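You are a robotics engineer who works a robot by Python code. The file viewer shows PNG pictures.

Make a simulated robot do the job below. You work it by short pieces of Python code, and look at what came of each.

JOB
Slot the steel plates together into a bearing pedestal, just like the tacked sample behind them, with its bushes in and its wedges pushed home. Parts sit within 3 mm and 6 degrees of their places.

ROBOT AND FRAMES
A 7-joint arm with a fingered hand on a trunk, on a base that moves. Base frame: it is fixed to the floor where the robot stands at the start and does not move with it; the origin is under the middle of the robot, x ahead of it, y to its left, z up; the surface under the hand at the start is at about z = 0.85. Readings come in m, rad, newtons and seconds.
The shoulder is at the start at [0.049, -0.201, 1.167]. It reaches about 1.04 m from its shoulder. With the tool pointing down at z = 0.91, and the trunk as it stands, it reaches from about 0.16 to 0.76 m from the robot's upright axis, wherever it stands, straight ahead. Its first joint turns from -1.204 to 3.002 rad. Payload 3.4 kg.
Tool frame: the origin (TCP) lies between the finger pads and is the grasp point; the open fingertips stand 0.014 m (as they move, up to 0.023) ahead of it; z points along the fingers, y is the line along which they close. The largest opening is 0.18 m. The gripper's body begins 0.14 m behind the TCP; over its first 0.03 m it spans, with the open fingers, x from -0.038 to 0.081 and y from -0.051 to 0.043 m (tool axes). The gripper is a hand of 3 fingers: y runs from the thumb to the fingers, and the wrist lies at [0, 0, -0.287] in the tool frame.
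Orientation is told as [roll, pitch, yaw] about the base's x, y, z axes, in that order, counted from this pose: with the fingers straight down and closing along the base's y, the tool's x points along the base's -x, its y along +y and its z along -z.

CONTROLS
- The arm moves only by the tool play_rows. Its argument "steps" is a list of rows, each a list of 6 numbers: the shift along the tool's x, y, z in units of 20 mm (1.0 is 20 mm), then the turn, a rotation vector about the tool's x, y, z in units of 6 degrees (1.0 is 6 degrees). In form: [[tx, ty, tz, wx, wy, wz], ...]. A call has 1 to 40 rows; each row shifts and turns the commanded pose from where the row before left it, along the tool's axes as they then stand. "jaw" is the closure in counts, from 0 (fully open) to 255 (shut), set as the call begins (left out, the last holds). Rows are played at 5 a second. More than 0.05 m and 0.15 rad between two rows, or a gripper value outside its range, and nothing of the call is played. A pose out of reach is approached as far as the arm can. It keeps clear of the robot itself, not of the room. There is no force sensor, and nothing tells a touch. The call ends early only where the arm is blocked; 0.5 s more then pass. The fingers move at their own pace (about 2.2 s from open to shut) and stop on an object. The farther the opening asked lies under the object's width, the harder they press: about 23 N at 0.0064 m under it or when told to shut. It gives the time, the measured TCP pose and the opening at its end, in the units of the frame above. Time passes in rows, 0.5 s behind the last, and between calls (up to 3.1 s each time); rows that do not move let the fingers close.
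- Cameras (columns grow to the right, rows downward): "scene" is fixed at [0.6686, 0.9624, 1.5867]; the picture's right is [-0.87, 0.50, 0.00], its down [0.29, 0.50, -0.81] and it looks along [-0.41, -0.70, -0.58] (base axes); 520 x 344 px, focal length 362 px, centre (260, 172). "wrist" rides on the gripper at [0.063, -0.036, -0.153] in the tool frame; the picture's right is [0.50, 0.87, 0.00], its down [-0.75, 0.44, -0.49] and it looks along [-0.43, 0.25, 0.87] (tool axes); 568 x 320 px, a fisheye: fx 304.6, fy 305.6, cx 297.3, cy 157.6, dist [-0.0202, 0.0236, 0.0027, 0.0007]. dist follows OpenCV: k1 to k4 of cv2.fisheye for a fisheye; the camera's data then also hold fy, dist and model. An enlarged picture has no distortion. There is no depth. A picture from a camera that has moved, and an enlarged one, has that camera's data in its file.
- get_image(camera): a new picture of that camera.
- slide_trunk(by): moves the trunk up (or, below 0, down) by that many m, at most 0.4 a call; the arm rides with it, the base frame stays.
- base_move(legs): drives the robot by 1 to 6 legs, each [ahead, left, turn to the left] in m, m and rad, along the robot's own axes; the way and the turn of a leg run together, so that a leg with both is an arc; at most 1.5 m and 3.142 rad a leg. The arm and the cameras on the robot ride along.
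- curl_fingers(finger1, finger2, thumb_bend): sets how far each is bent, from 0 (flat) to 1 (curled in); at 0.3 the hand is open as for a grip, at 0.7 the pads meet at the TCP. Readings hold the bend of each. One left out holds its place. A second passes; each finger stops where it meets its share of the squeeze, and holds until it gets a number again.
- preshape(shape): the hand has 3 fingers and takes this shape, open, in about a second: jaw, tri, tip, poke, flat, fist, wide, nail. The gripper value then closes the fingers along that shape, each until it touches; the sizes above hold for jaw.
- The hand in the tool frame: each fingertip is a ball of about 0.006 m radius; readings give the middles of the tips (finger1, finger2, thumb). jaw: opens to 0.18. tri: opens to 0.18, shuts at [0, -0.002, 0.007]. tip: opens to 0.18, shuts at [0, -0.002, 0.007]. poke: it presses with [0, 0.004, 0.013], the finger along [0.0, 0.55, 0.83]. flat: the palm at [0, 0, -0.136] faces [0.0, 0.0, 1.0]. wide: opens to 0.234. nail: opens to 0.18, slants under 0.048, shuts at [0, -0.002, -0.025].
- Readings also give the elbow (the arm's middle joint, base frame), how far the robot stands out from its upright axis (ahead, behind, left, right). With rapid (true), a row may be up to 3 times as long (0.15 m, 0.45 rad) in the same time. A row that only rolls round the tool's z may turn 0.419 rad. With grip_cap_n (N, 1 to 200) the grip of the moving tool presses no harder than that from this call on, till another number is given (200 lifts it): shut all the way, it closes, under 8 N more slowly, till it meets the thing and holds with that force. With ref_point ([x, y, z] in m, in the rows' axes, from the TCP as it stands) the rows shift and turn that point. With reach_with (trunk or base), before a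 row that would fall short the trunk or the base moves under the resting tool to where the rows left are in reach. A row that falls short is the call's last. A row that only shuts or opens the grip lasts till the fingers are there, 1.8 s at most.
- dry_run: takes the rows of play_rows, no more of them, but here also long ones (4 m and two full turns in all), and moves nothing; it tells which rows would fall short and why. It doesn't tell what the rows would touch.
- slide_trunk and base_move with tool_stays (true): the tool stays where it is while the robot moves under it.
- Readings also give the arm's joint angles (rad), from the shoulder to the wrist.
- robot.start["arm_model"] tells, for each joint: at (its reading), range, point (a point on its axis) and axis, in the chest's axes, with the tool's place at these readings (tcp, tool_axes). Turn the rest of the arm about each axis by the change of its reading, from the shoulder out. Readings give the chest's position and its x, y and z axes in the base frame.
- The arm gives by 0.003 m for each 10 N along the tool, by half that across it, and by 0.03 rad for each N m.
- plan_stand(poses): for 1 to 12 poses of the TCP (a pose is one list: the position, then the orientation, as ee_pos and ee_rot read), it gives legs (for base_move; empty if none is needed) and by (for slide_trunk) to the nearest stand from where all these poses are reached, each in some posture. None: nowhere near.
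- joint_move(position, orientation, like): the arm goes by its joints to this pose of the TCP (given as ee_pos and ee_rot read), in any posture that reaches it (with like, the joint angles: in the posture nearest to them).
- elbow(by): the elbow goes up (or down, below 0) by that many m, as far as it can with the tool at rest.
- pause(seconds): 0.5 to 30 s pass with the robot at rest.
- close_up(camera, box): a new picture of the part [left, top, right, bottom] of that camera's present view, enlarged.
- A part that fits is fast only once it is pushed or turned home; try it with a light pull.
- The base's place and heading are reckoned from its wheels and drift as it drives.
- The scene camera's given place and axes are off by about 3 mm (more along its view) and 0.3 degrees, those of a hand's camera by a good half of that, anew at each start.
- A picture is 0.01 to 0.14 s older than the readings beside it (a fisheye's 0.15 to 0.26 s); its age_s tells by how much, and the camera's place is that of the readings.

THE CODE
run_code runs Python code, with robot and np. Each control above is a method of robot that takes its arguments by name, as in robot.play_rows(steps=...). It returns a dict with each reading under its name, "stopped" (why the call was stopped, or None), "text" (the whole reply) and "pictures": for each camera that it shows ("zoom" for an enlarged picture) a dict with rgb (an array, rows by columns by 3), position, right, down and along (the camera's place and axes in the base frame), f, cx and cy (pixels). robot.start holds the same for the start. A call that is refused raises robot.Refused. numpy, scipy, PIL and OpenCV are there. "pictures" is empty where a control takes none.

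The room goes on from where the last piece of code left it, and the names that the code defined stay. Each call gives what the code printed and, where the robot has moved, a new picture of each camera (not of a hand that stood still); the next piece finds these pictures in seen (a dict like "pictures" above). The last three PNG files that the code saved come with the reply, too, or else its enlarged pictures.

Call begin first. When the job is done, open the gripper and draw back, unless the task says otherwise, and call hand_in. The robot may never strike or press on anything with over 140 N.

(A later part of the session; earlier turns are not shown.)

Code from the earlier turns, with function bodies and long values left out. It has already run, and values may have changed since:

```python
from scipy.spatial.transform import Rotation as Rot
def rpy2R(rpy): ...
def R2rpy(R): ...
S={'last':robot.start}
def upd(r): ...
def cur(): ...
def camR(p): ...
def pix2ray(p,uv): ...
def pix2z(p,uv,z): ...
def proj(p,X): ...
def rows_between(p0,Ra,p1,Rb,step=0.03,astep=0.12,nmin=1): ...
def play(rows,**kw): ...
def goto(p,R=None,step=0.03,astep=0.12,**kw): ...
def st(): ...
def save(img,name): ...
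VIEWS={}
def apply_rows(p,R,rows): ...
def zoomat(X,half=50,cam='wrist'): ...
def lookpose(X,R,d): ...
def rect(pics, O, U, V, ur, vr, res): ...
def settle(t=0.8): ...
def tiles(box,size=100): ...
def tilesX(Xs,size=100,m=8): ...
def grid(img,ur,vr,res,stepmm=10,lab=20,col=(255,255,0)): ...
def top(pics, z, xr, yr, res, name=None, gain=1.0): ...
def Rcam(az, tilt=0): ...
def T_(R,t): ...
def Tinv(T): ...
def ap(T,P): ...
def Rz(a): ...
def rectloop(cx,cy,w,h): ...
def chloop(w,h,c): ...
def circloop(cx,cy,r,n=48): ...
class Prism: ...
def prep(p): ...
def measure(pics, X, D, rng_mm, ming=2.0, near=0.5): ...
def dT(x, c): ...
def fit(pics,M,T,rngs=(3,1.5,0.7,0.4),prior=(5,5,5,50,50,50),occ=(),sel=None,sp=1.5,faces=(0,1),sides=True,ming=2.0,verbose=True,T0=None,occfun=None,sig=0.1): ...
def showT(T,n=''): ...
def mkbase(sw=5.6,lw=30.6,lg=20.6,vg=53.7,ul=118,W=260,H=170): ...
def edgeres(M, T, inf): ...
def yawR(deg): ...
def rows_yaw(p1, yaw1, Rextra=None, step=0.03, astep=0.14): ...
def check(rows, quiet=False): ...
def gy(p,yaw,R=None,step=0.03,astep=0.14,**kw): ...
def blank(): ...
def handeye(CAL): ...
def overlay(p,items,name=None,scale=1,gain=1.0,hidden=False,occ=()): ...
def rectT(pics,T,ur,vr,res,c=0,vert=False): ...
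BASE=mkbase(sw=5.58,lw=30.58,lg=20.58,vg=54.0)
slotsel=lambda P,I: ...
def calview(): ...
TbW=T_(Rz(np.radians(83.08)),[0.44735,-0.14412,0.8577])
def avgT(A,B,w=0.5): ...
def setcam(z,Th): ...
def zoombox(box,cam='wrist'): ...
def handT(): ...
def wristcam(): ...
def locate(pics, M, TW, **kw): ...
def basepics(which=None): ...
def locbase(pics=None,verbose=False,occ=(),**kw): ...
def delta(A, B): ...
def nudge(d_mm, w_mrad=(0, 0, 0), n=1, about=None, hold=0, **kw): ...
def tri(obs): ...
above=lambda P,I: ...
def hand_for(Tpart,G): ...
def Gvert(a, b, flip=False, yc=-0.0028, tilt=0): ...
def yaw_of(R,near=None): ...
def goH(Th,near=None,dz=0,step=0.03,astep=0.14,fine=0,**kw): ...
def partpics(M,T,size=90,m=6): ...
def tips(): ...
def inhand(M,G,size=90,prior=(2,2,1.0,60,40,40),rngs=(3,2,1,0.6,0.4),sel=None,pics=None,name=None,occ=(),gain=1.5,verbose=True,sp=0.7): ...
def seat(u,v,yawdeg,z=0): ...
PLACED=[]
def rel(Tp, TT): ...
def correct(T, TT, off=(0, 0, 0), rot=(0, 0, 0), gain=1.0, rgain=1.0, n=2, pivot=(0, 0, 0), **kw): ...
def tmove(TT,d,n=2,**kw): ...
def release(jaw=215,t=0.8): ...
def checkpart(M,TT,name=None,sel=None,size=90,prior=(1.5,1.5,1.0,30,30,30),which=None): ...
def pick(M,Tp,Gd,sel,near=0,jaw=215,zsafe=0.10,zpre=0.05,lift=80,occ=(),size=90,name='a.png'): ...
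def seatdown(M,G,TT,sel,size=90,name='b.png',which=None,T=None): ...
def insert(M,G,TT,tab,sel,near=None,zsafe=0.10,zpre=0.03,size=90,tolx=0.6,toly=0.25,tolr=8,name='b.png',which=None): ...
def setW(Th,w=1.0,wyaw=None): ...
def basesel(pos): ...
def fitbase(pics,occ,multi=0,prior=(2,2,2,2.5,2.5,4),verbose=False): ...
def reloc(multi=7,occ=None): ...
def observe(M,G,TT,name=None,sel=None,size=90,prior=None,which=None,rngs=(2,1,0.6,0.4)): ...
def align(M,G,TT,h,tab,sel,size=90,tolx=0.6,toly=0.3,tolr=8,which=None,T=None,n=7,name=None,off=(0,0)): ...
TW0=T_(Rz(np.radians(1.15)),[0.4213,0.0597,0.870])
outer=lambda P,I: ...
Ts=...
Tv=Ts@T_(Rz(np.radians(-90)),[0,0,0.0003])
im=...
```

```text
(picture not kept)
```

```python
def btab(c,w=30): return [(c-w/2,0),(c-w/2,-6),(c-w/2+1.5,-7.5),(c+w/2-1.5,-7.5),(c+w/2,-6),(c+w/2,0)]
def lap(c,H=60,d=30,w=5.6): return [(c+w/2+1,H),(c+w/2,H-1.5),(c+w/2,H-d),(c-w/2,H-d),(c-w/2,H-1.5),(c-w/2-1,H)]
def ttab(c): return [(c+14,60),(c+14,82),(c+12.8,84),(c-12.8,84),(c-14,82),(c-14,60)]
WEB=Prism([[(-100,0)]+btab(-45)+btab(45)+[(100,0),(100,60)]+lap(85)+ttab(45)+lap(0)+ttab(-45)+lap(-85)+[(-100,60)],rectloop(-45,70.5,12.6,10),rectloop(45,70.5,12.6,10)],-2.5,2.5,vert=True,name='web')
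abv10=lambda P,I:P[:,1]>10.5
TW=[]
for k in range(2):
    T=T_(Rz(np.radians(1.15)),[0.4213-0.0009*k,0.0600+0.045*k,0.860])
    for v in ['l0','l1']:
        Ta,inf=fit(VIEWS[v],WEB,T,sel=abv10,prior=(2,2,1,3,2,5),rngs=(3,1.5,.7,.4),occ=[(WEB,t) for t in TW]); showT(Ta)
        if v=='l0': Tk=Ta
        elif k==0: print([(tuple(map(int,kk)),np.round(vv[2]).tolist(),round(float(vv[0]),2)) for kk,vv in edgeres(WEB,Ta,inf).items() if kk[2]==0 and vv[1]>3])
    TW.append(Tk)
z=zoombox([170,10,450,290]); 
def lapb(c,d=30,w=5.6): return [(c-w/2-1,0),(c-w/2,1.5),(c-w/2,d),(c+w/2,d),(c+w/2,1.5),(c+w/2+1,0)]
CRS=Prism([[(-60,0)]+lapb(-35)+lapb(35)+[(60,0),(60,60),(-60,60)]],-2.5,2.5,vert=True,name='cross')
TC=[]
for k in range(2,5):
    T=T_(Rz(np.radians(1.15)),[0.4213-0.0009*k,0.0600+0.045*k-0.002,0.852])
    Ta,inf=fit(VIEWS['l0']+VIEWS['l1'],CRS,T,sel=lambda P,I:P[:,1]>19,prior=(2,2,3,3,2,5),rngs=(3,1.5,.7,.5),sig=0.3,occ=[(WEB,t) for t in TW]+[(CRS,t) for t in TC]); showT(Ta); TC.append(Ta)
z=min(VIEWS['l0'],key=lambda p:np.abs(proj(p,TC[2][:3,3]+[0.03,0,0.03])-284).max()); overlay(z,[(CRS,t) for t in TC],'a.png',1.4,1.6)
```

```text
web inl 515 / 682 / 711 rms 0.080 dx [ 1.97 -0.8  -3.36 -0.65 -0.65 -2.28] sd [0.04 0.04 0.21 1.32 1.2  0.42]
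 t [423.31  59.17 856.64] rpy deg [-0.04 -0.04  1.02]
web inl 619 / 729 / 747 rms 0.094 dx [-0.01  0.4  -3.36  0.26 -0.31  1.04] sd [0.03 0.08 0.11 1.77 0.8  0.68]
 t [421.31  60.41 856.64] rpy deg [ 0.01 -0.02  1.21]
[((0, 13, 0), [100.0, 30.0], 0.0), ((0, 14, 0), [94.0, 60.0], -0.03), ((0, 16, 0), [88.0, 44.0], -0.03), ((0, 18, 0), [82.0, 44.0], -0.16), ((0, 20, 0), [70.0, 60.0], 0.0), ((0, 21, 0), [59.0, 71.0], 0.21), ((0, 23, 0), [45.0, 84.0], 0.07), ((0, 25, 0), [31.0, 71.0], 0.04), ((0, 26, 0), [17.0, 60.0], 0.07), ((0, 28, 0), [3.0, 44.0], 0.01), ((0, 30, 0), [-3.0, 44.0], -0.09), ((0, 32, 0), [-17.0, 60.0], 0.04), ((0, 33, 0), [-31.0, 71.0], 0.11), ((0, 35, 0), [-45.0, 84.0], -0.05), ((0, 37, 0), [-59.0, 71.0], 0.01), ((0, 38, 0), [-70.0, 60.0], -0.1), ((0, 40, 0), [-82.0, 44.0], -0.02), ((0, 42, 0), [-88.0, 44.0], 0.01), ((0, 44, 0), [-94.0, 60.0], -0.12), ((0, 45, 0), [-100.0, 30.0], -0.06), ((1, 0, 0), [-45.0, 66.0], -0.07), ((1, 1, 0), [-39.0, 70.0], -0.06), ((1, 2, 0), [-45.0, 76.0], -0.5), ((1, 3, 0), [-51.0, 70.0], 0.07), ((2, 0, 0), [45.0, 66.0], -0.21), ((2, 1, 0), [51.0, 70.0], 0.18), ((2, 2, 0), [45.0, 76.0], -0.45), ((2, 3, 0), [39.0, 70.0], 0.09)]
web inl 394 / 658 / 704 rms 0.089 dx [ 1.54 -0.74 -0.33  0.07  0.65 -2.32] sd [0.06 0.03 0.3  1.29 1.51 0.4 ]
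 t [421.9  104.27 859.67] rpy deg [0.   0.04 1.02]
web inl 655 / 737 / 743 rms 0.077 dx [-0.03  0.39 -3.36 -0.04  0.13  1.28] sd [0.03 0.08 0.09 1.9  0.75 0.77]
 t [420.36 105.39 856.64] rpy deg [-0.    0.01  1.22]
cross inl 311 / 444 / 484 rms 0.099 dx [ 0.71  0.8  -2.08 -0.34 -0.51  0.66] sd [0.25 0.09 0.14 2.69 1.74 1.65]
 t [420.23 148.78 849.92] rpy deg [-0.02 -0.03  1.19]
cross inl 307 / 472 / 528 rms 0.123 dx [-0.04  0.34 -1.98 -0.24 -0.31 -2.36] sd [0.13 0.11 0.15 2.9  1.74 2.04]
 t [418.57 193.33 850.02] rpy deg [-0.01 -0.02  1.01]
cross inl 298 / 461 / 523 rms 0.105 dx [-0.1   0.3  -2.26  0.22  0.2  -0.15] sd [0.13 0.15 0.16 2.95 1.75 2.36]
 t [417.6  238.31 849.74] rpy deg [0.01 0.01 1.14]
at 505 s; pictures: a.png
```

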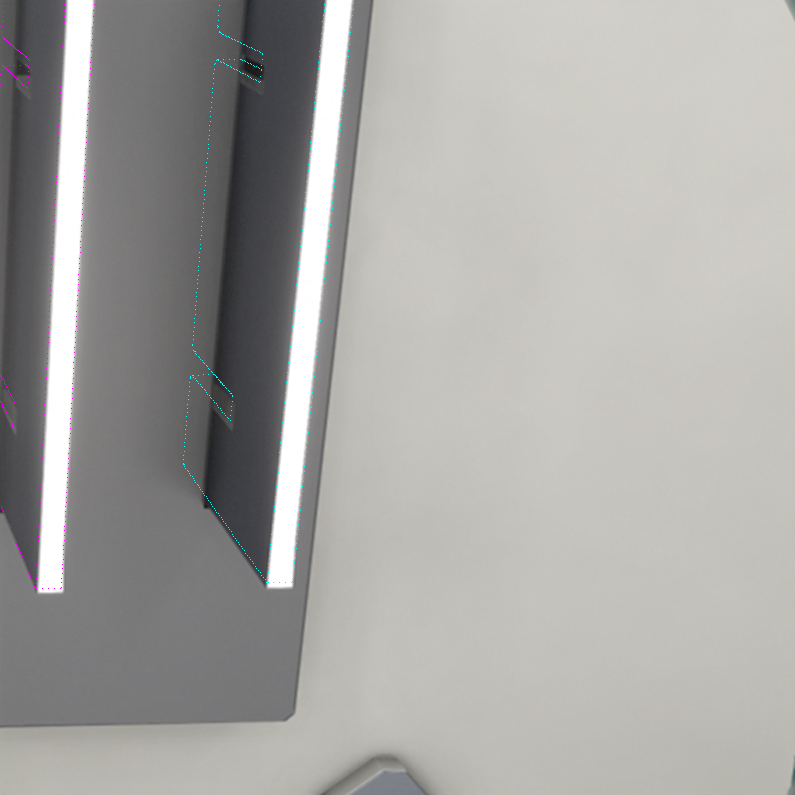

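```python
def btab(c,w=30): return [(c-w/2,0),(c-w/2,-5.5),(c-w/2+1.5,-7),(c+w/2-1.5,-7),(c+w/2,-5.5),(c+w/2,0)]
WEB=Prism([[(-100,0)]+btab(-45)+btab(45)+[(100,0),(100,60)]+lap(85)+ttab(45)+lap(0)+ttab(-45)+lap(-85)+[(-100,60)],rectloop(-45,70.7,12.6,10),rectloop(45,70.7,12.6,10)],-2.5,2.5,vert=True,name='web')
def partpics(M,T,size=90,m=6):
    P,D,I=M.samples(3.0); q=proj(wristcam(),ap(T,P))
    q=q[(q[:,0]>3)&(q[:,0]<565)&(q[:,1]>3)&(q[:,1]<317)]; out=[]
    lo,hi=q.min(0)-m,q.max(0)+m
    if (hi-lo).max()<=size*1.15: return tiles([lo[0],lo[1],hi[0],hi[1]],int(max(size,np.ceil((hi-lo).max()))))
    left=np.ones(len(q),bool); h=size/2-m
    xs,ys=np.meshgrid(np.arange(size/2,568-size/2+1,5),np.arange(size/2,320-size/2+1,5)); C=np.c_[xs.ravel(),ys.ravel()]
    cov=(np.abs(q[None]-C[:,None])<h).all(2)
    while left.sum()>max(4,0.03*len(q)) and len(out)<8:
        n=(cov&left).sum(1); k=n.argmax()
        if n[k]<3: break
        left&=~cov[k]; out.append(zoombox([round(C[k,0]-size/2),round(C[k,1]-size/2),round(C[k,0]-size/2)+size,round(C[k,1]-size/2)+size]))
    return out
def wide(items,name,box=(140,0,460,320),gain=1.4,Th=None,scale=1.5):
    z=zoombox(box)
    if Th is not None: setcam(z,Th)
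    overlay(z,items,name,scale,gain)
abv13=lambda P,I:P[:,1]>14
TW=[T_(Rz(np.radians(1.12)),[0.4228-0.0009*k,0.0594+0.045*k,0.857]) for k in range(2)]
TC=[T_(Rz(np.radians(1.12)),[0.4228-0.0009*k,0.0590+0.045*k,0.850]) for k in range(2,5)]
Gw=Gvert(0,23.5,yc=0.0007)
def pregrasp(M,Tp,Gd,sel,near=0,jaw=215,zsafe=0.10,zpre=0.05,occ=(),size=90,name='a.png',pr=(2,2,0.3,3,3,10),tol=(1.3,0.6,1.5,12)):
    goH(hand_for(Tp,Gd),near=near,dz=zsafe,jaw=jaw)
    goH(hand_for(Tp,Gd),dz=zpre,fine=1); settle(0.6)
    pics=partpics(M,Tp,size); T,inf=fit(pics,M,Tp,sel=sel,prior=pr,rngs=(2.5,1.2,0.6,0.4),sp=1.0,occ=occ)
    if inf['n']<0.35*inf['nv'] or np.linalg.norm(inf['x'][:3])>3: 
        wide([(M,T)],name); raise RuntimeError('poor fit')
    D=hand_for(T,Gd); Th=pics[0]['Th']; d=delta(Th,hand_for(Tp,Gd)); d[:2]=delta(Th,D)[:2]; d[5]=delta(Th,D)[5]
    nudge(d[:3],d[3:],n=max(5,int(zpre/0.01))); settle(0.6)
    for i in range(4):
        pics=partpics(M,Tp,size); T,inf=fit(pics,M,Tp,sel=sel,prior=pr,rngs=(2.5,1.2,0.6,0.4),sp=1.0,occ=occ,verbose=False)
        Th=pics[0]['Th']; G=Tinv(Th)@T; e=rel(G,Gd); print('pregrasp',np.round(e,1),inf['n'],'/',inf['nv'])
        if abs(e[1])<tol[1] and abs(e[0])<tol[0] and abs(e[2])<tol[2] and abs(e[5])<tol[3] or i==3: break
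        d=delta(Th,hand_for(T,Gd)); nudge(d[:3]*0.7,d[3:]*0.7*(np.abs(d[3:]).max()>6)); settle(0.6)
    return G
G=pregrasp(WEB,TW[0],Gw,abv13,jaw=205,zsafe=0.12,zpre=0.05,size=110,pr=(2,2,0.7,3,3,5))
wide([(WEB,handT()@G)],'a.png'); showT(G)
z=zoomat(handT()[:3,3]+[0,0,0.03],40,'scene'); save(z['rgb'],'c.png')
```

```text
web inl 662 / 873 / 1022 rms 0.068 dx [-0.9  -0.71 -0.07  1.18 -0.44 -1.24] sd [0.03 0.02 0.11 1.01 1.11 0.31]
pregrasp [ 1.2  0.6 -1.8 -0.  -0.3  3.6] 796 / 1011
pregrasp [ 0.5  0.2 -0.7 -0.5 -0.3  3.5] 766 / 1011
 t [-0.55  0.93 31.21] rpy deg [179.97   0.02 179.8 ]
at 513 s; pictures: scene, wrist, a.png, c.png
```

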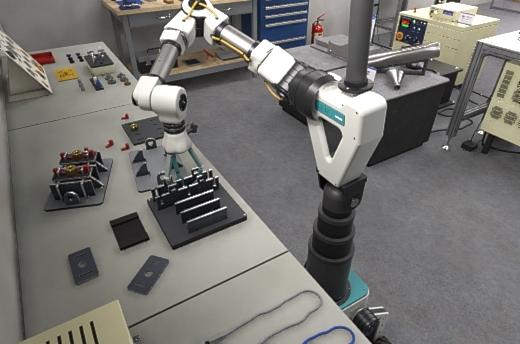

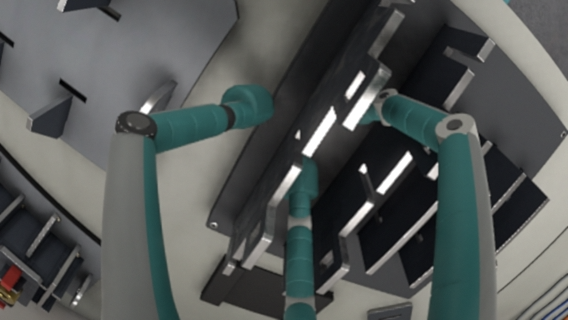

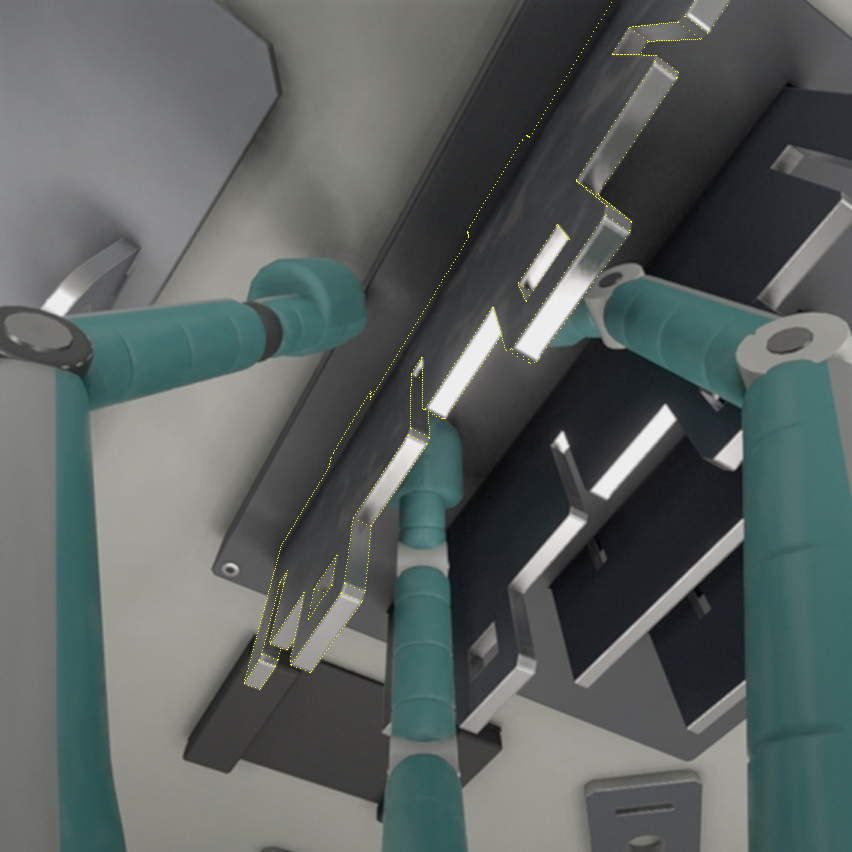

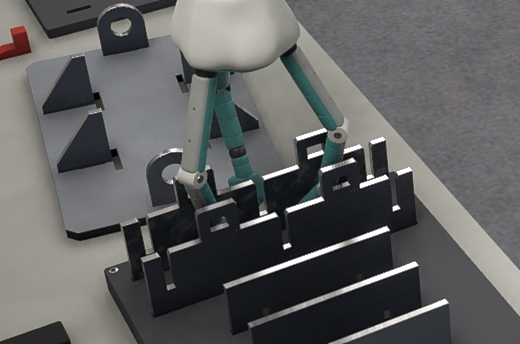

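```python
def curl(f=None,t=None,f2=None):
    kw={}
    if f is not None: kw.update(finger1=f,finger2=f if f2 is None else f2)
    if t is not None: kw['thumb_bend']=t
    r=upd(robot.curl_fingers(**kw)); settle(0.5); print('curl',f,t,S['last']['bend'],r['stopped'],end=' '); tips()
curl(0.65,0.67)
curl(0.665,0.69)
G1,pics=inhand(WEB,G,size=110,sel=abv13,prior=(2,2,0.5,40,10,20),sp=1.0)
curl(None,0.78)
G2,pics=inhand(WEB,G1,size=110,sel=abv13,prior=(2,2,0.5,60,10,20),sp=1.0)
wide([(WEB,handT()@G2)],'a.png')
```

```text
curl 0.65 0.67 [0.65, 0.65, 0.67] None w 0.0119 tips [[16.4, 8.7, 6.8], [-14.7, 9.6, 7.0], [-0.2, -12.3, 7.1]]
curl 0.665 0.69 [0.66, 0.66, 0.69] None w 0.0074 tips [[14.6, 7.9, 6.9], [-13.9, 7.8, 7.6], [0.3, -9.2, 6.7]]
web inl 268 / 459 / 1010 rms 0.090 dx [  0.11  -1.63   0.02 -28.23   0.47  11.88] sd [0.04 0.05 0.14 2.54 1.55 0.67]
inhand t [-0.59 -2.33 31.17] rpy deg [178.36  -0.05 179.12]
curl None 0.78 [0.65, 0.66, 0.74] None w 0.0035 tips [[14.0, 9.4, 8.3], [-14.0, 8.8, 8.1], [0.0, -2.8, 4.0]]
web inl 318 / 396 / 1017 rms 0.073 dx [ -0.21   0.68   0.86 -47.43  -8.43 -14.78] sd [0.05 0.04 0.13 1.88 1.42 0.55]
inhand t [-0.79 -4.38 30.16] rpy deg [175.63   0.37 179.95]
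at 517 s; pictures: scene, wrist, a.png
```

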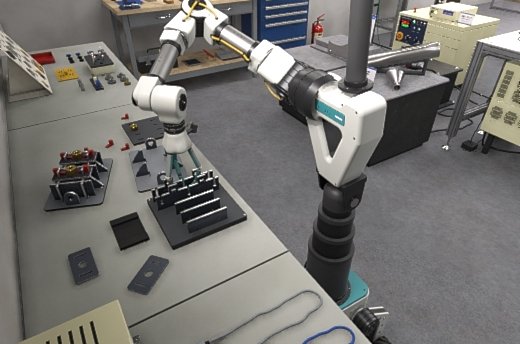

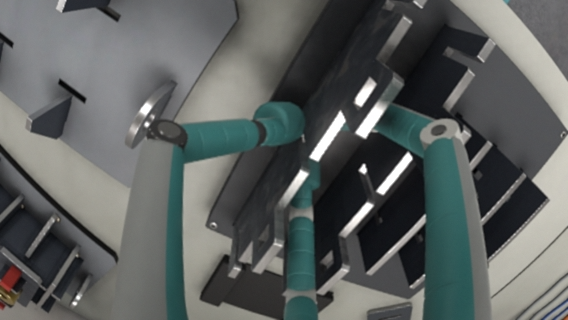

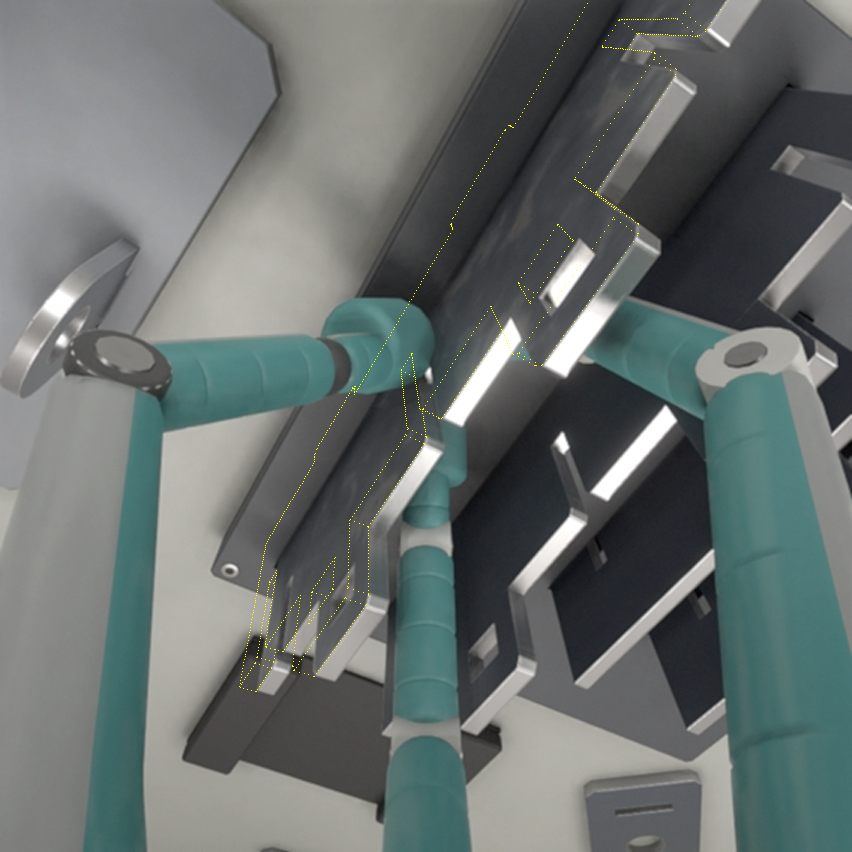

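```python
release(205); tips()
def mfit(pics,M,T,pivot,starts,**kw):
    # multi-start: starts = list of (dy mm, rx mrad, ry mrad, rz mrad) in the part frame about pivot (mm)
    best=None; pv=np.array(pivot)/1000; T0=kw.pop('T0',T); kw2=dict(kw); kw2.update(verbose=False,sp=2.5)
    for dy,rx,ry,rz in starts:
        Rr=Rot.from_rotvec(np.array([rx,ry,rz])/1000).as_matrix()
        Ta,inf=fit(pics,M,T@T_(Rr,pv-Rr@pv+[0,dy/1000,0]),T0=T0,**kw2)
        if best is None or inf['n']>best[1]['n']: best=(Ta,inf)
    kw['rngs']=(1,0.6,0.4)
    return fit(pics,M,best[0],T0=T0,**kw)
Gw=Gvert(0,23.5,yc=-0.0018)
def regrasp_adjust(M,Tp,Gd,sel,size=110,pr=(2,2,0.7,30,3,10),tol=(0.8,0.6,1.2,8),occ=()):
    for i in range(5):
        pics=partpics(M,Tp,size); T,inf=mfit(pics,M,Tp,(0,0,0),[(0,0,0,0),(0,50,0,0),(0,-50,0,0)],sel=sel,prior=pr,rngs=(2.5,1.2,0.6,0.4),sp=1.0,occ=occ,verbose=False)
        Th=pics[0]['Th']; G=Tinv(Th)@T; e=rel(G,Gd); print('pregrasp',np.round(e,1),inf['n'],'/',inf['nv'],np.round(rel(T,Tp),1))
        if abs(e[1])<tol[1] and abs(e[0])<tol[0] and abs(e[2])<tol[2] and abs(e[5])<tol[3] or i==4: break
        Tu=T_(Rz(np.arctan2(T[1,0],T[0,0])),T[:3,3])
        d=delta(Th,hand_for(Tu,Gd)); g=1.0 if np.linalg.norm(d[:3])>2 else 0.7; nudge(d[:3]*g,d[3:]*0.7*(np.abs(d[3:]).max()>6)); settle(0.6)
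    return G
G=regrasp_adjust(WEB,TW[0],Gw,abv13)
wide([(WEB,handT()@G)],'a.png',scale=1.2)
```

```text
w 0.0349 tips [[22.4, 12.2, 8.1], [-21.1, 12.0, 7.8], [0.1, -24.2, 6.7]]
pregrasp [  0.5   2.6  -0.6 -72.6   0.1   3.9] 797 / 1018 [ -0.6   0.2   0.2 -71.8  -1.    0.3]
pregrasp [  0.3  -0.1  -0.1 -72.7   0.3   4. ] 749 / 1018 [ -0.   -0.1  -0.2 -71.7  -0.7   0.1]
at 520 s; pictures: scene, wrist, a.png
```

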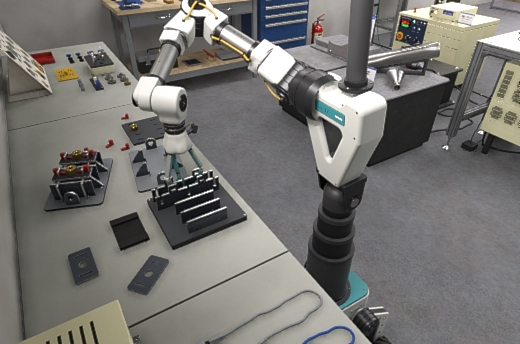

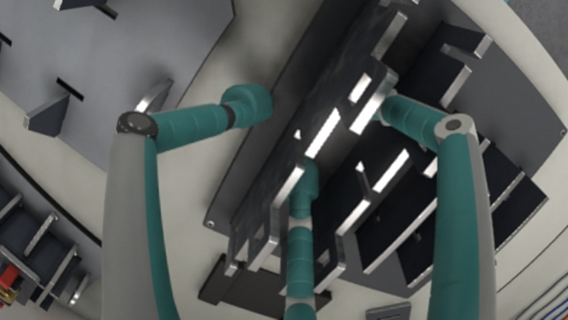

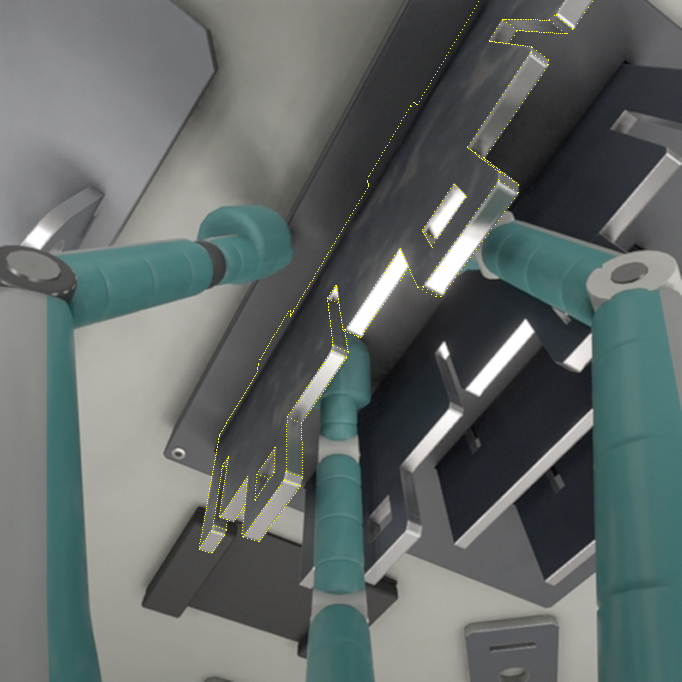

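```python
ST=[(0,0,0,0),(0,45,0,0),(0,-45,0,0),(0,90,0,0),(0,-90,0,0)]
def inhand2(M,G,pivot,sel=None,size=110,prior=(2,2,0.5,80,20,40),starts=ST,occ=(),G0=None):
    pics=partpics(M,S['W']@T_(cur()[1],cur()[0])@G,size); Th=pics[0]['Th']
    T,inf=mfit(pics,M,Th@G,pivot,starts,sel=sel,prior=prior,rngs=(2.5,1.2,0.6,0.4),sp=1.0,occ=occ,verbose=False,T0=Th@(G if G0 is None else G0))
    G1=Tinv(Th)@T; print('inhand',inf['n'],'/',inf['nv'],'%.3f'%inf['rms'],end=' '); showT(G1); return G1
play([[0.]*6],jaw=255,grip_cap_n=6); settle(0.5); tips(); play([[0.]*6],jaw=255,grip_cap_n=200); settle(0.8); tips()
G1=inhand2(WEB,Gw,(0,0,23.5),abv13)
nudge([0,0,4],n=3); settle(1.0); tips(); st()
G2=inhand2(WEB,G1,(0,0,23.5),abv13)
settle(2.0)
G2=inhand2(WEB,G2,(0,0,23.5),abv13)
wide([(WEB,handT()@G2)],'a.png',scale=1.2)
```

```text
w 0.003 tips [[4.4, 3.7, 8.1], [-5.3, 3.9, 7.1], [0.7, -9.3, 7.0]]
w 0.0042 tips [[4.5, 3.6, 6.8], [-4.0, 3.9, 6.0], [-0.2, -7.4, 6.0]]
inhand 707 / 1003 0.061  t [-0.3  -2.61 29.99] rpy deg [179.91   0.03 179.78]
w 0.0042 tips [[4.5, 3.6, 6.8], [-3.6, 4.2, 7.2], [-0.2, -7.4, 6.0]]
pos [0.4231, 0.0624, 0.8891] rot [0.004, 0.003, 0.019] w 0.0042 t 526.3 q [-0.646, 2.169, 0.555, 2.073, -1.299, 1.136, 2.368]
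inhand 704 / 1004 0.063  t [-0.27 -2.51 30.17] rpy deg [-179.83    0.29  179.76]
inhand 699 / 1005 0.062  t [-0.26 -2.72 30.15] rpy deg [-179.73    0.29  179.76]
at 528 s; pictures: scene, wrist, a.png
```

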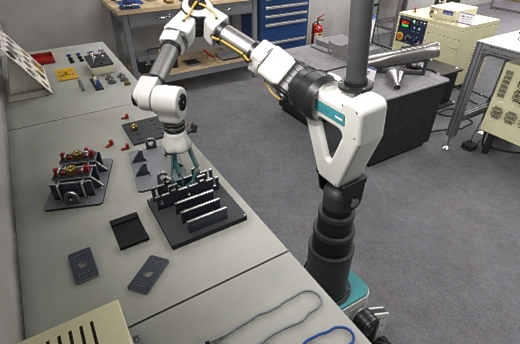

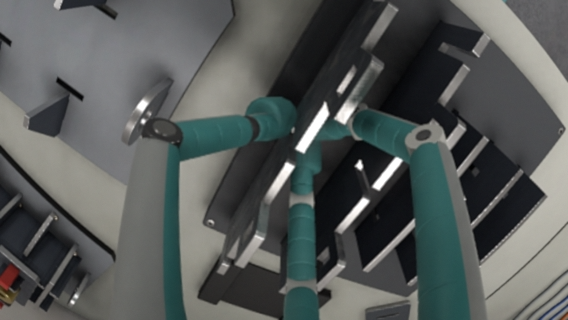

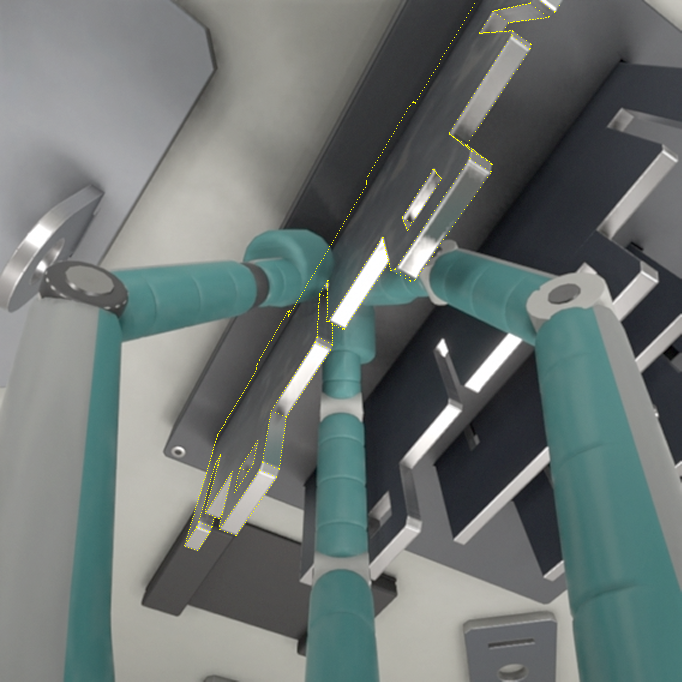

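```python
nudge([0,0,10],n=5); settle(1.0); G=inhand2(WEB,G2,(0,0,23.5),abv13)
nudge([0,0,20],n=7); settle(1.0); G=inhand2(WEB,G,(0,0,23.5),None)
if np.abs(rel(G,Gw)[3:]).max()<60:
    nudge([0,0,80],n=10); settle(1.0); G=inhand2(WEB,G,(0,0,23.5),None); tips()
wide([(WEB,handT()@G)],'a.png',scale=1.2)
z=zoomat(handT()[:3,3]+[0,0,0.0],45,'scene'); save(z['rgb'],'c.png')
```

```text
inhand 676 / 1003 0.070  t [-0.31 -3.84 30.48] rpy deg [-179.71    0.41  179.78]
inhand 841 / 1245 0.065  t [ 0.09 -5.48 30.47] rpy deg [178.9   -0.28 178.87]
inhand 743 / 1246 0.069  t [ 0.05 -5.52 30.62] rpy deg [178.79  -0.3  178.91]
w 0.005 tips [[3.8, 0.6, 6.0], [-3.6, 0.8, 6.4], [-0.4, -10.0, 6.3]]
at 537 s; pictures: scene, wrist, a.png, c.png
```

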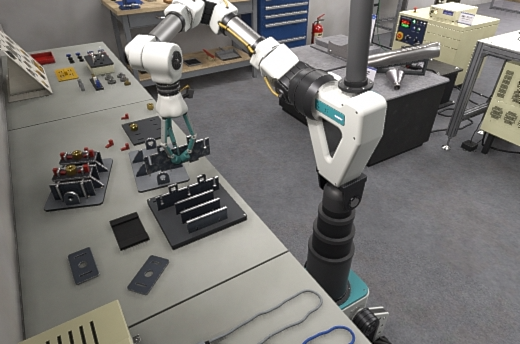

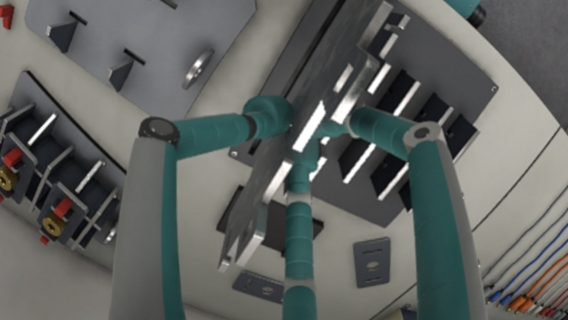

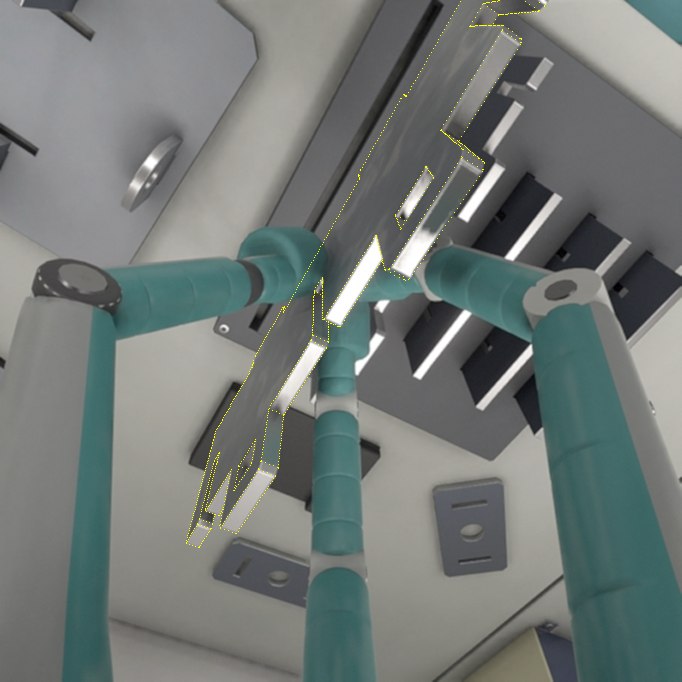

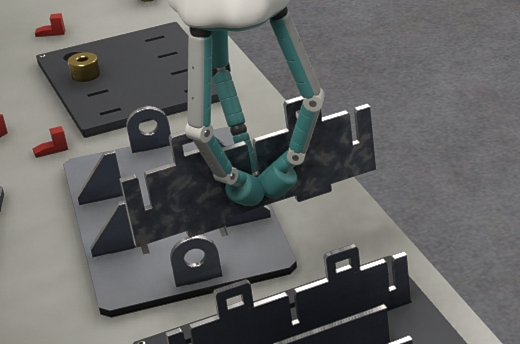

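```python
S['G0']=G
TT=seat(0,-35,0)
def shifted(TT,d): return TT@T_(np.eye(3),np.array(d)/1000)
goH(hand_for(shifted(TT,(0,3,0)),G),near=83,dz=0.11,step=0.012,astep=0.06); settle(1.0)
G=inhand2(WEB,G,(0,0,23.5))
goH(hand_for(shifted(TT,(0,3,0)),G),dz=0.066,step=0.01,fine=1); settle(1.0); S['G0']=G
G,T,Th=observe(WEB,G,TT,size=110)
wide([(WEB,T),(BASE,TbW)]+PLACED,'a.png',Th=Th,scale=1.3)
```

```text
inhand 765 / 1252 0.074  t [-0.16 -5.92 30.54] rpy deg [177.9   -0.01 179.31]
err [-1.12  5.96 66.47] [0. 3. 4.] slip [-0.08 -0.03  0.03] [-1.  2.  1.] nb 488 / 488 np 1105 / 1763 0.08 dW [-0.9  0.2 -0.1]
at 548 s; pictures: scene, wrist, a.png
```

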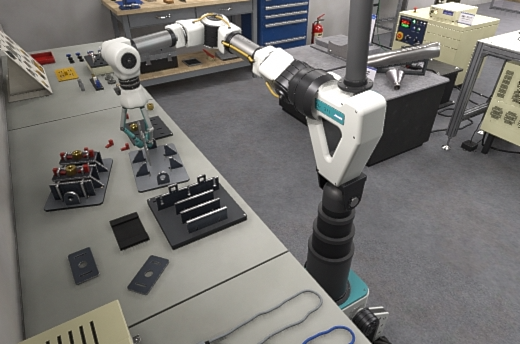

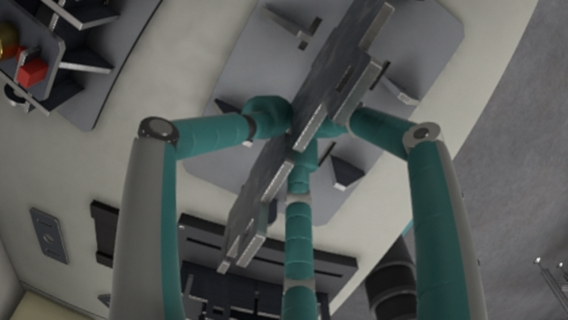

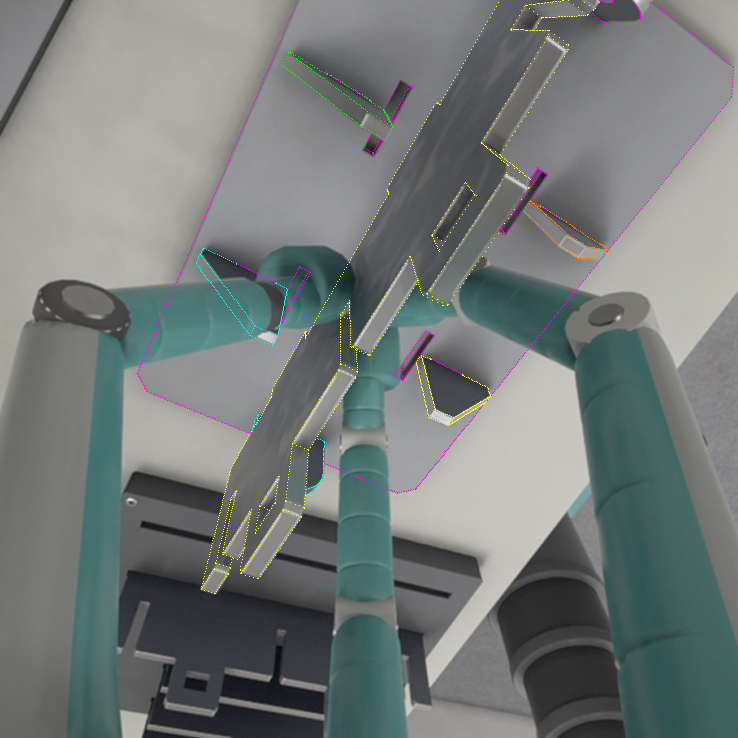

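```python
correct(T,TT,(0,3,35),rgain=0); G,T,Th=observe(WEB,G,TT,size=110)
correct(T,TT,(0,2,12),rgain=0.7); G,T,Th=observe(WEB,G,TT,size=110)
G,T=align(WEB,G,TT,9.0,7,None,size=110,T=T,tolr=3.5,n=6,off=(0,0.1))
wide([(WEB,T),(BASE,TbW)]+PLACED,'a.png',Th=S['obs'][0],scale=1.3)
```

```text
err [ 0.51  3.56 34.04] [0. 2. 4.] slip [ 0.01 -0.01 -0.04] [-1.  0.  0.] nb 403 / 415 np 1140 / 1763 0.08 dW [-1.3 -0.7 -0.2]
err [ 0.    2.07 13.08] [-0.  1.  4.] slip [ 0.02 -0.01 -0.07] [-0. -0.  0.] nb 377 / 379 np 1072 / 1714 0.08 dW [-1.  -0.3 -0. ]
err [-0.05 -0.24  8.58] [1. 1. 5.] slip [ 0. -0.  0.] [-0. -0.  0.] nb 425 / 431 np 1028 / 1695 0.08 dW [-0.8 -0.1 -0.2]
err [-0.68 -0.55  8.34] [ 1. -3.  0.] slip [ 0.11  0.12 -0.02] [-0. -4. -4.] nb 309 / 311 np 1018 / 1695 0.08 dW [-1.  -1.6  0.3]
err [0.23 0.38 9.13] [-2. -1.  3.] slip [-0.05 -0.04 -0.01] [-1.  1.  3.] nb 427 / 433 np 1038 / 1700 0.08 dW [-1.5  0.1  0. ]
at 555 s; pictures: scene, wrist, a.png
```

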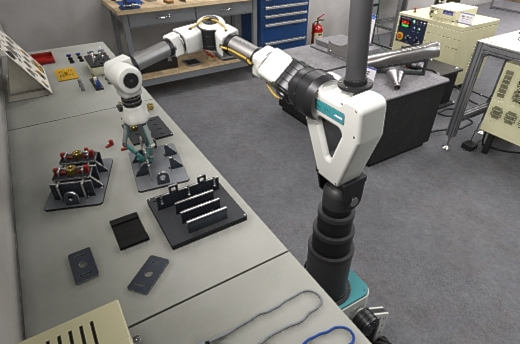

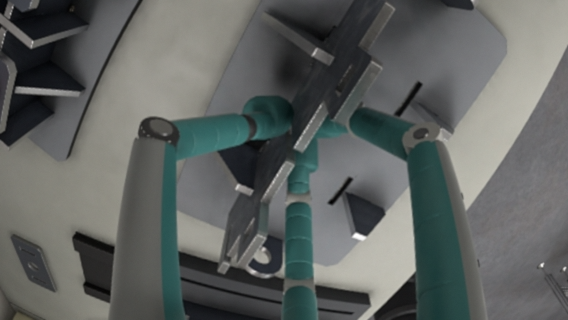

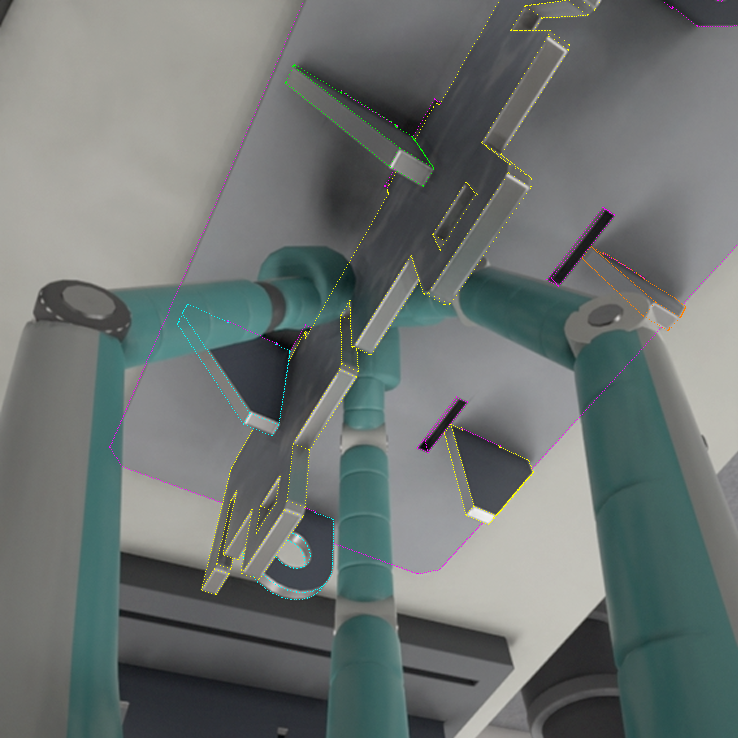

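```python
G,T,ok=seatdown(WEB,G,TT,None,size=110,T=T,name=None); print(ok); st()
wide([(WEB,T),(BASE,TbW)]+PLACED,'a.png',Th=S['obs'][0],scale=1.3)
```

```text
err [0.89 0.38 6.55] [-4.  1.  4.] slip [-0.1  -0.04  0.  ] [-2.  2.  0.] nb 325 / 333 np 1016 / 1699 0.08 dW [-0.8 -0.9  0.4]
err [-0.69 -0.83  4.59] [ 2. -1.  1.] slip [0.11 0.08 0.  ] [ 3. -2. -3.] nb 253 / 281 np 961 / 1643 0.08 dW [-0.5 -0.8  0.1]
err [-0.25 -0.42  2.2 ] [ 1. -2.  4.] slip [ 0.06 -0.05  0.01] [-2. -1.  3.] nb 263 / 308 np 1012 / 1628 0.09 dW [-0.7 -1.1  0.3]
err [ 0.19  0.32 -0.23] [-6. -0.  0.] slip [-0.15 -0.06  0.02] [-2.  3. -3.] nb 410 / 416 np 1022 / 1633 0.08 dW [-0.7 -0.2 -0.1]
True
pos [0.48, -0.1466, 0.8884] rot [0.035, -0.001, 1.442] w 0.0053 t 561.0 q [-0.651, 1.864, 0.578, 1.628, -1.358, 1.407, 0.351]
at 561 s; pictures: scene, wrist, a.png
```

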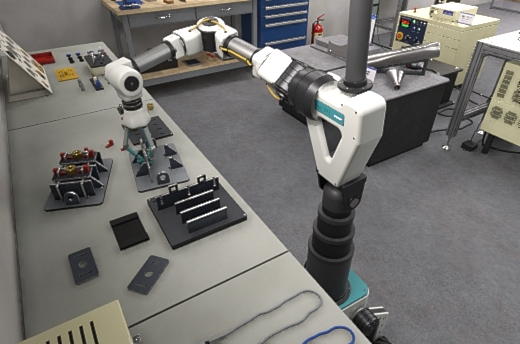

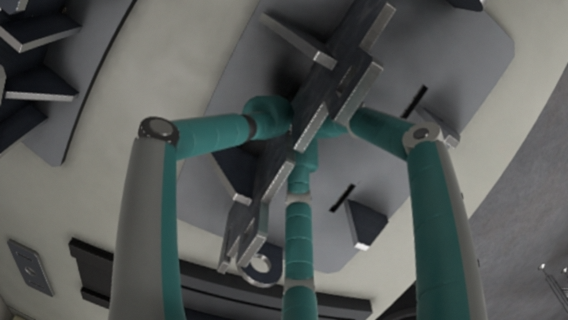

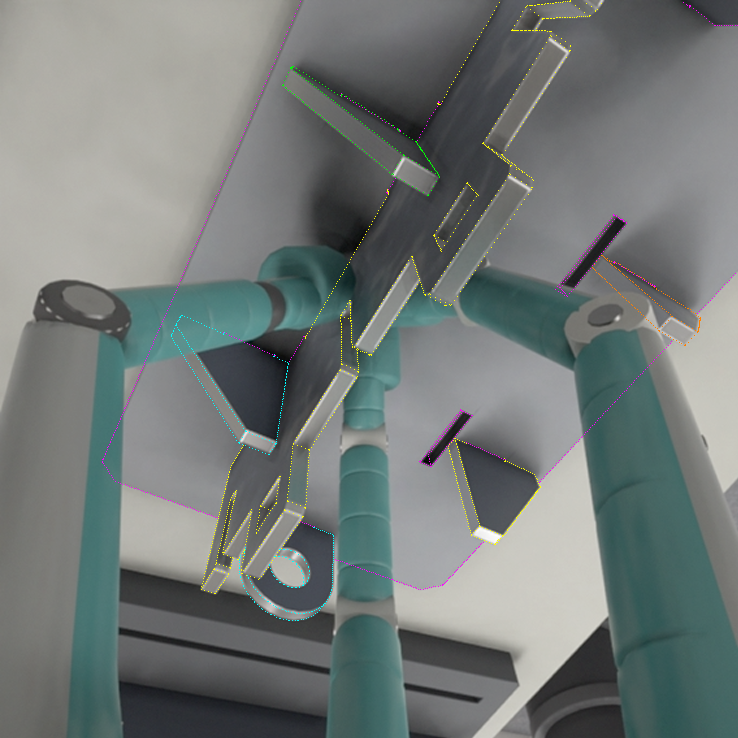

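```python
release(205); nudge([0,0,75],n=8); settle(); T=checkpart(WEB,TT,size=110,prior=(1.5,1.5,1,30,10,10))
PLACED.append((WEB,TT)); nudge([0,0,50],n=3)
Gw=Gvert(0,23.5,yc=-0.0025)
G=pregrasp(WEB,TW[1],Gw,abv13,jaw=205,zsafe=0.12,zpre=0.05,size=110,pr=(2,2,0.7,3,3,5),tol=(0.8,0.6,1.2,8))
wide([(WEB,handT()@G)],'a.png',scale=1.2)
```

```text
err [ 0.46  0.58 -0.82] [ 2. -4. -1.] slip [ 1.46 -0.23 -1.29] [ 1. -5. -3.] nb 354 / 383 np 1070 / 1539 0.09 dW [-1.1 -0.1  0.4]
web inl 673 / 861 / 1018 rms 0.066 dx [ 0.03 -0.32 -0.37  0.84 -1.52 -1.44] sd [0.03 0.02 0.12 1.03 1.21 0.33]
pregrasp [ 0.4  0.7  1.5 -0.1  0.6 -5.9] 764 / 1004
pregrasp [ 0.1  0.1  0.3 -0.3  0.3 -5.3] 751 / 1003
at 577 s; pictures: scene, wrist, a.png
```

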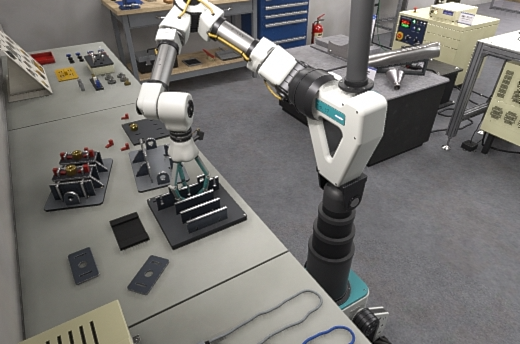

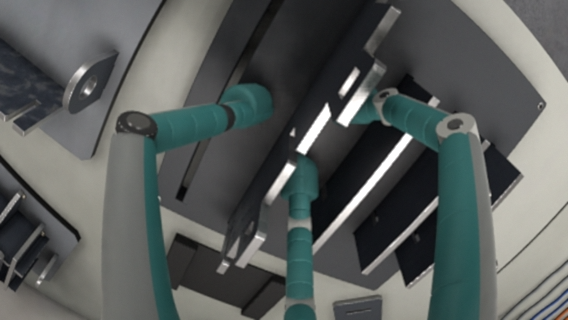

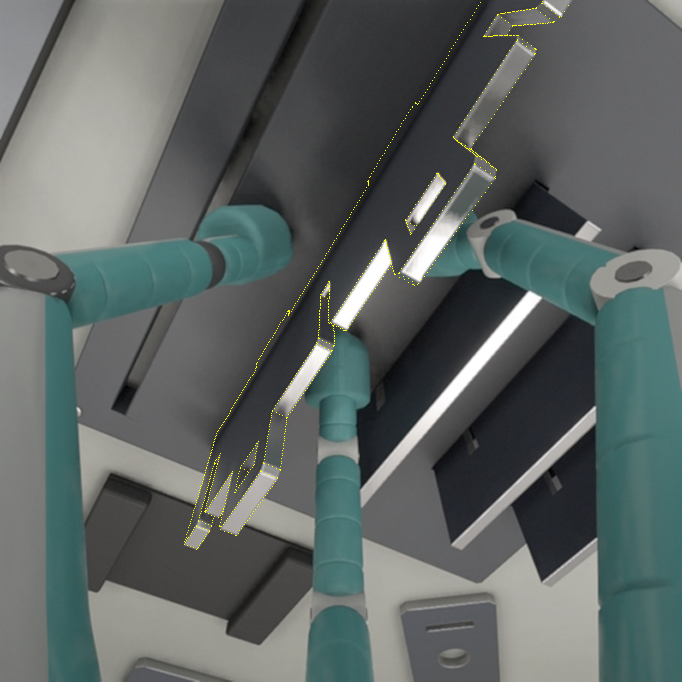

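```python
play([[0.]*6],jaw=255,grip_cap_n=6); settle(0.5); play([[0.]*6],jaw=255,grip_cap_n=200); settle(0.8); tips()
G1=inhand2(WEB,Gw,(0,0,23.5),abv13)
nudge([0,0,14],n=7); settle(0.6); G=inhand2(WEB,G1,(0,0,23.5),abv13)
nudge([0,0,20],n=7); settle(0.8); G=inhand2(WEB,G,(0,0,23.5),None)
if np.abs(rel(G,Gw)[3:]).max()<60:
    nudge([0,0,95],n=10); settle(1.0); G=inhand2(WEB,G,(0,0,23.5),None); tips()
TT=seat(0,35,180)
H=Tinv(S['W'])@hand_for(shifted(TT,(0,3,0)),G)
rows=rows_yaw(H[:3,3]+[0,0,0.125],263,H[:3,:3]); print(len(rows)); print(robot.dry_run(steps=rows)['text'])
blank()
```

```text
w 0.0074 tips [[2.2, 3.6, 5.9], [-5.4, 3.6, 4.5], [0.0, -7.3, 6.1]]
inhand 727 / 1004 0.063  t [-0.49 -2.65 29.68] rpy deg [ 179.73   -0.01 -179.66]
inhand 733 / 1007 0.064  t [-0.88 -2.59 29.82] rpy deg [ 179.83    0.8  -179.09]
inhand 914 / 1255 0.066  t [-0.9  -2.69 29.84] rpy deg [ 179.6     0.75 -177.68]
inhand 903 / 1256 0.062  t [-0.96 -2.65 29.95] rpy deg [ 179.55    0.78 -177.37]
w 0.0074 tips [[2.2, 3.6, 5.9], [-5.4, 3.6, 4.5], [0.0, -7.3, 6.1]]
34
every row is in reach
fingertips at the last pose, as now bent (base frame): [[0.423, -0.136, 1.007], [0.422, -0.143, 1.008], [0.41, -0.137, 1.007]]
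at 590 s; pictures: scene, wrist, blank.png
```

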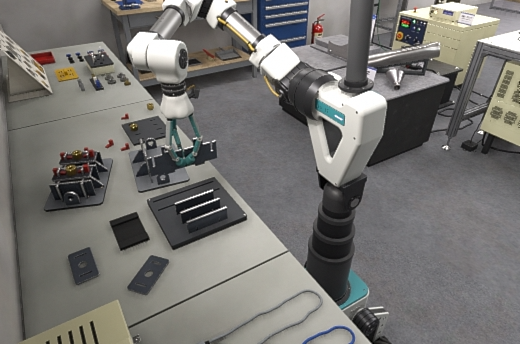

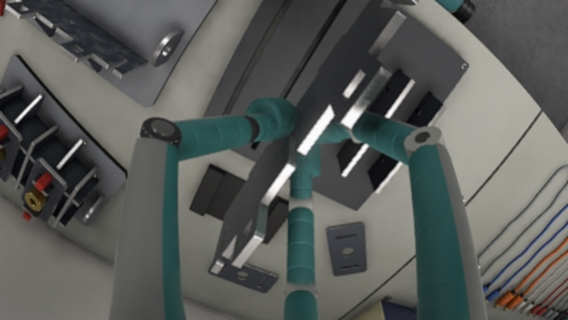

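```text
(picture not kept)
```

```python
S['G0']=G
goH(hand_for(shifted(TT,(0,3,0)),G),near=263,dz=0.125,step=0.012,astep=0.06); settle(1.0); st()
G=inhand2(WEB,G,(0,0,23.5),starts=ST+[(0,0,0,30),(0,0,0,-30)])
goH(hand_for(shifted(TT,(0,3,0)),G),dz=0.066,step=0.01); settle(1.0); S['G0']=G
Th,pics,inf=reloc(multi=3.5,occ=PLACED+[(WEB,handT()@G)]); setW(Th,0.5,0.2)
G,T,Th=observe(WEB,G,TT,size=110)
wide([(WEB,T),(BASE,TbW)]+PLACED,'a.png',Th=Th,scale=1.3)
```

```text
pos [0.4188, -0.1373, 1.012] rot [0.016, 0.013, -1.645] w 0.0075 t 607.9 q [-0.4, 1.665, 0.78, 1.801, -1.421, 1.805, -2.756]
inhand 908 / 1257 0.071  t [-0.97 -2.68 30.39] rpy deg [ 179.46    0.47 -175.27]
best start -3.5 -3.5 159 / 162 / 314 rms 0.040
W corr [-1.   0.5 -0.5 -0.1 -0.7  1.9]
err [-0.71  1.45 66.35] [-4.  4. -4.] slip [-0.   -0.01 -0.04] [-1.  0. -5.] nb 257 / 266 np 1260 / 1777 0.06 dW [-0.5  0.2 -0.4]
at 611 s; pictures: scene, wrist, a.png
```

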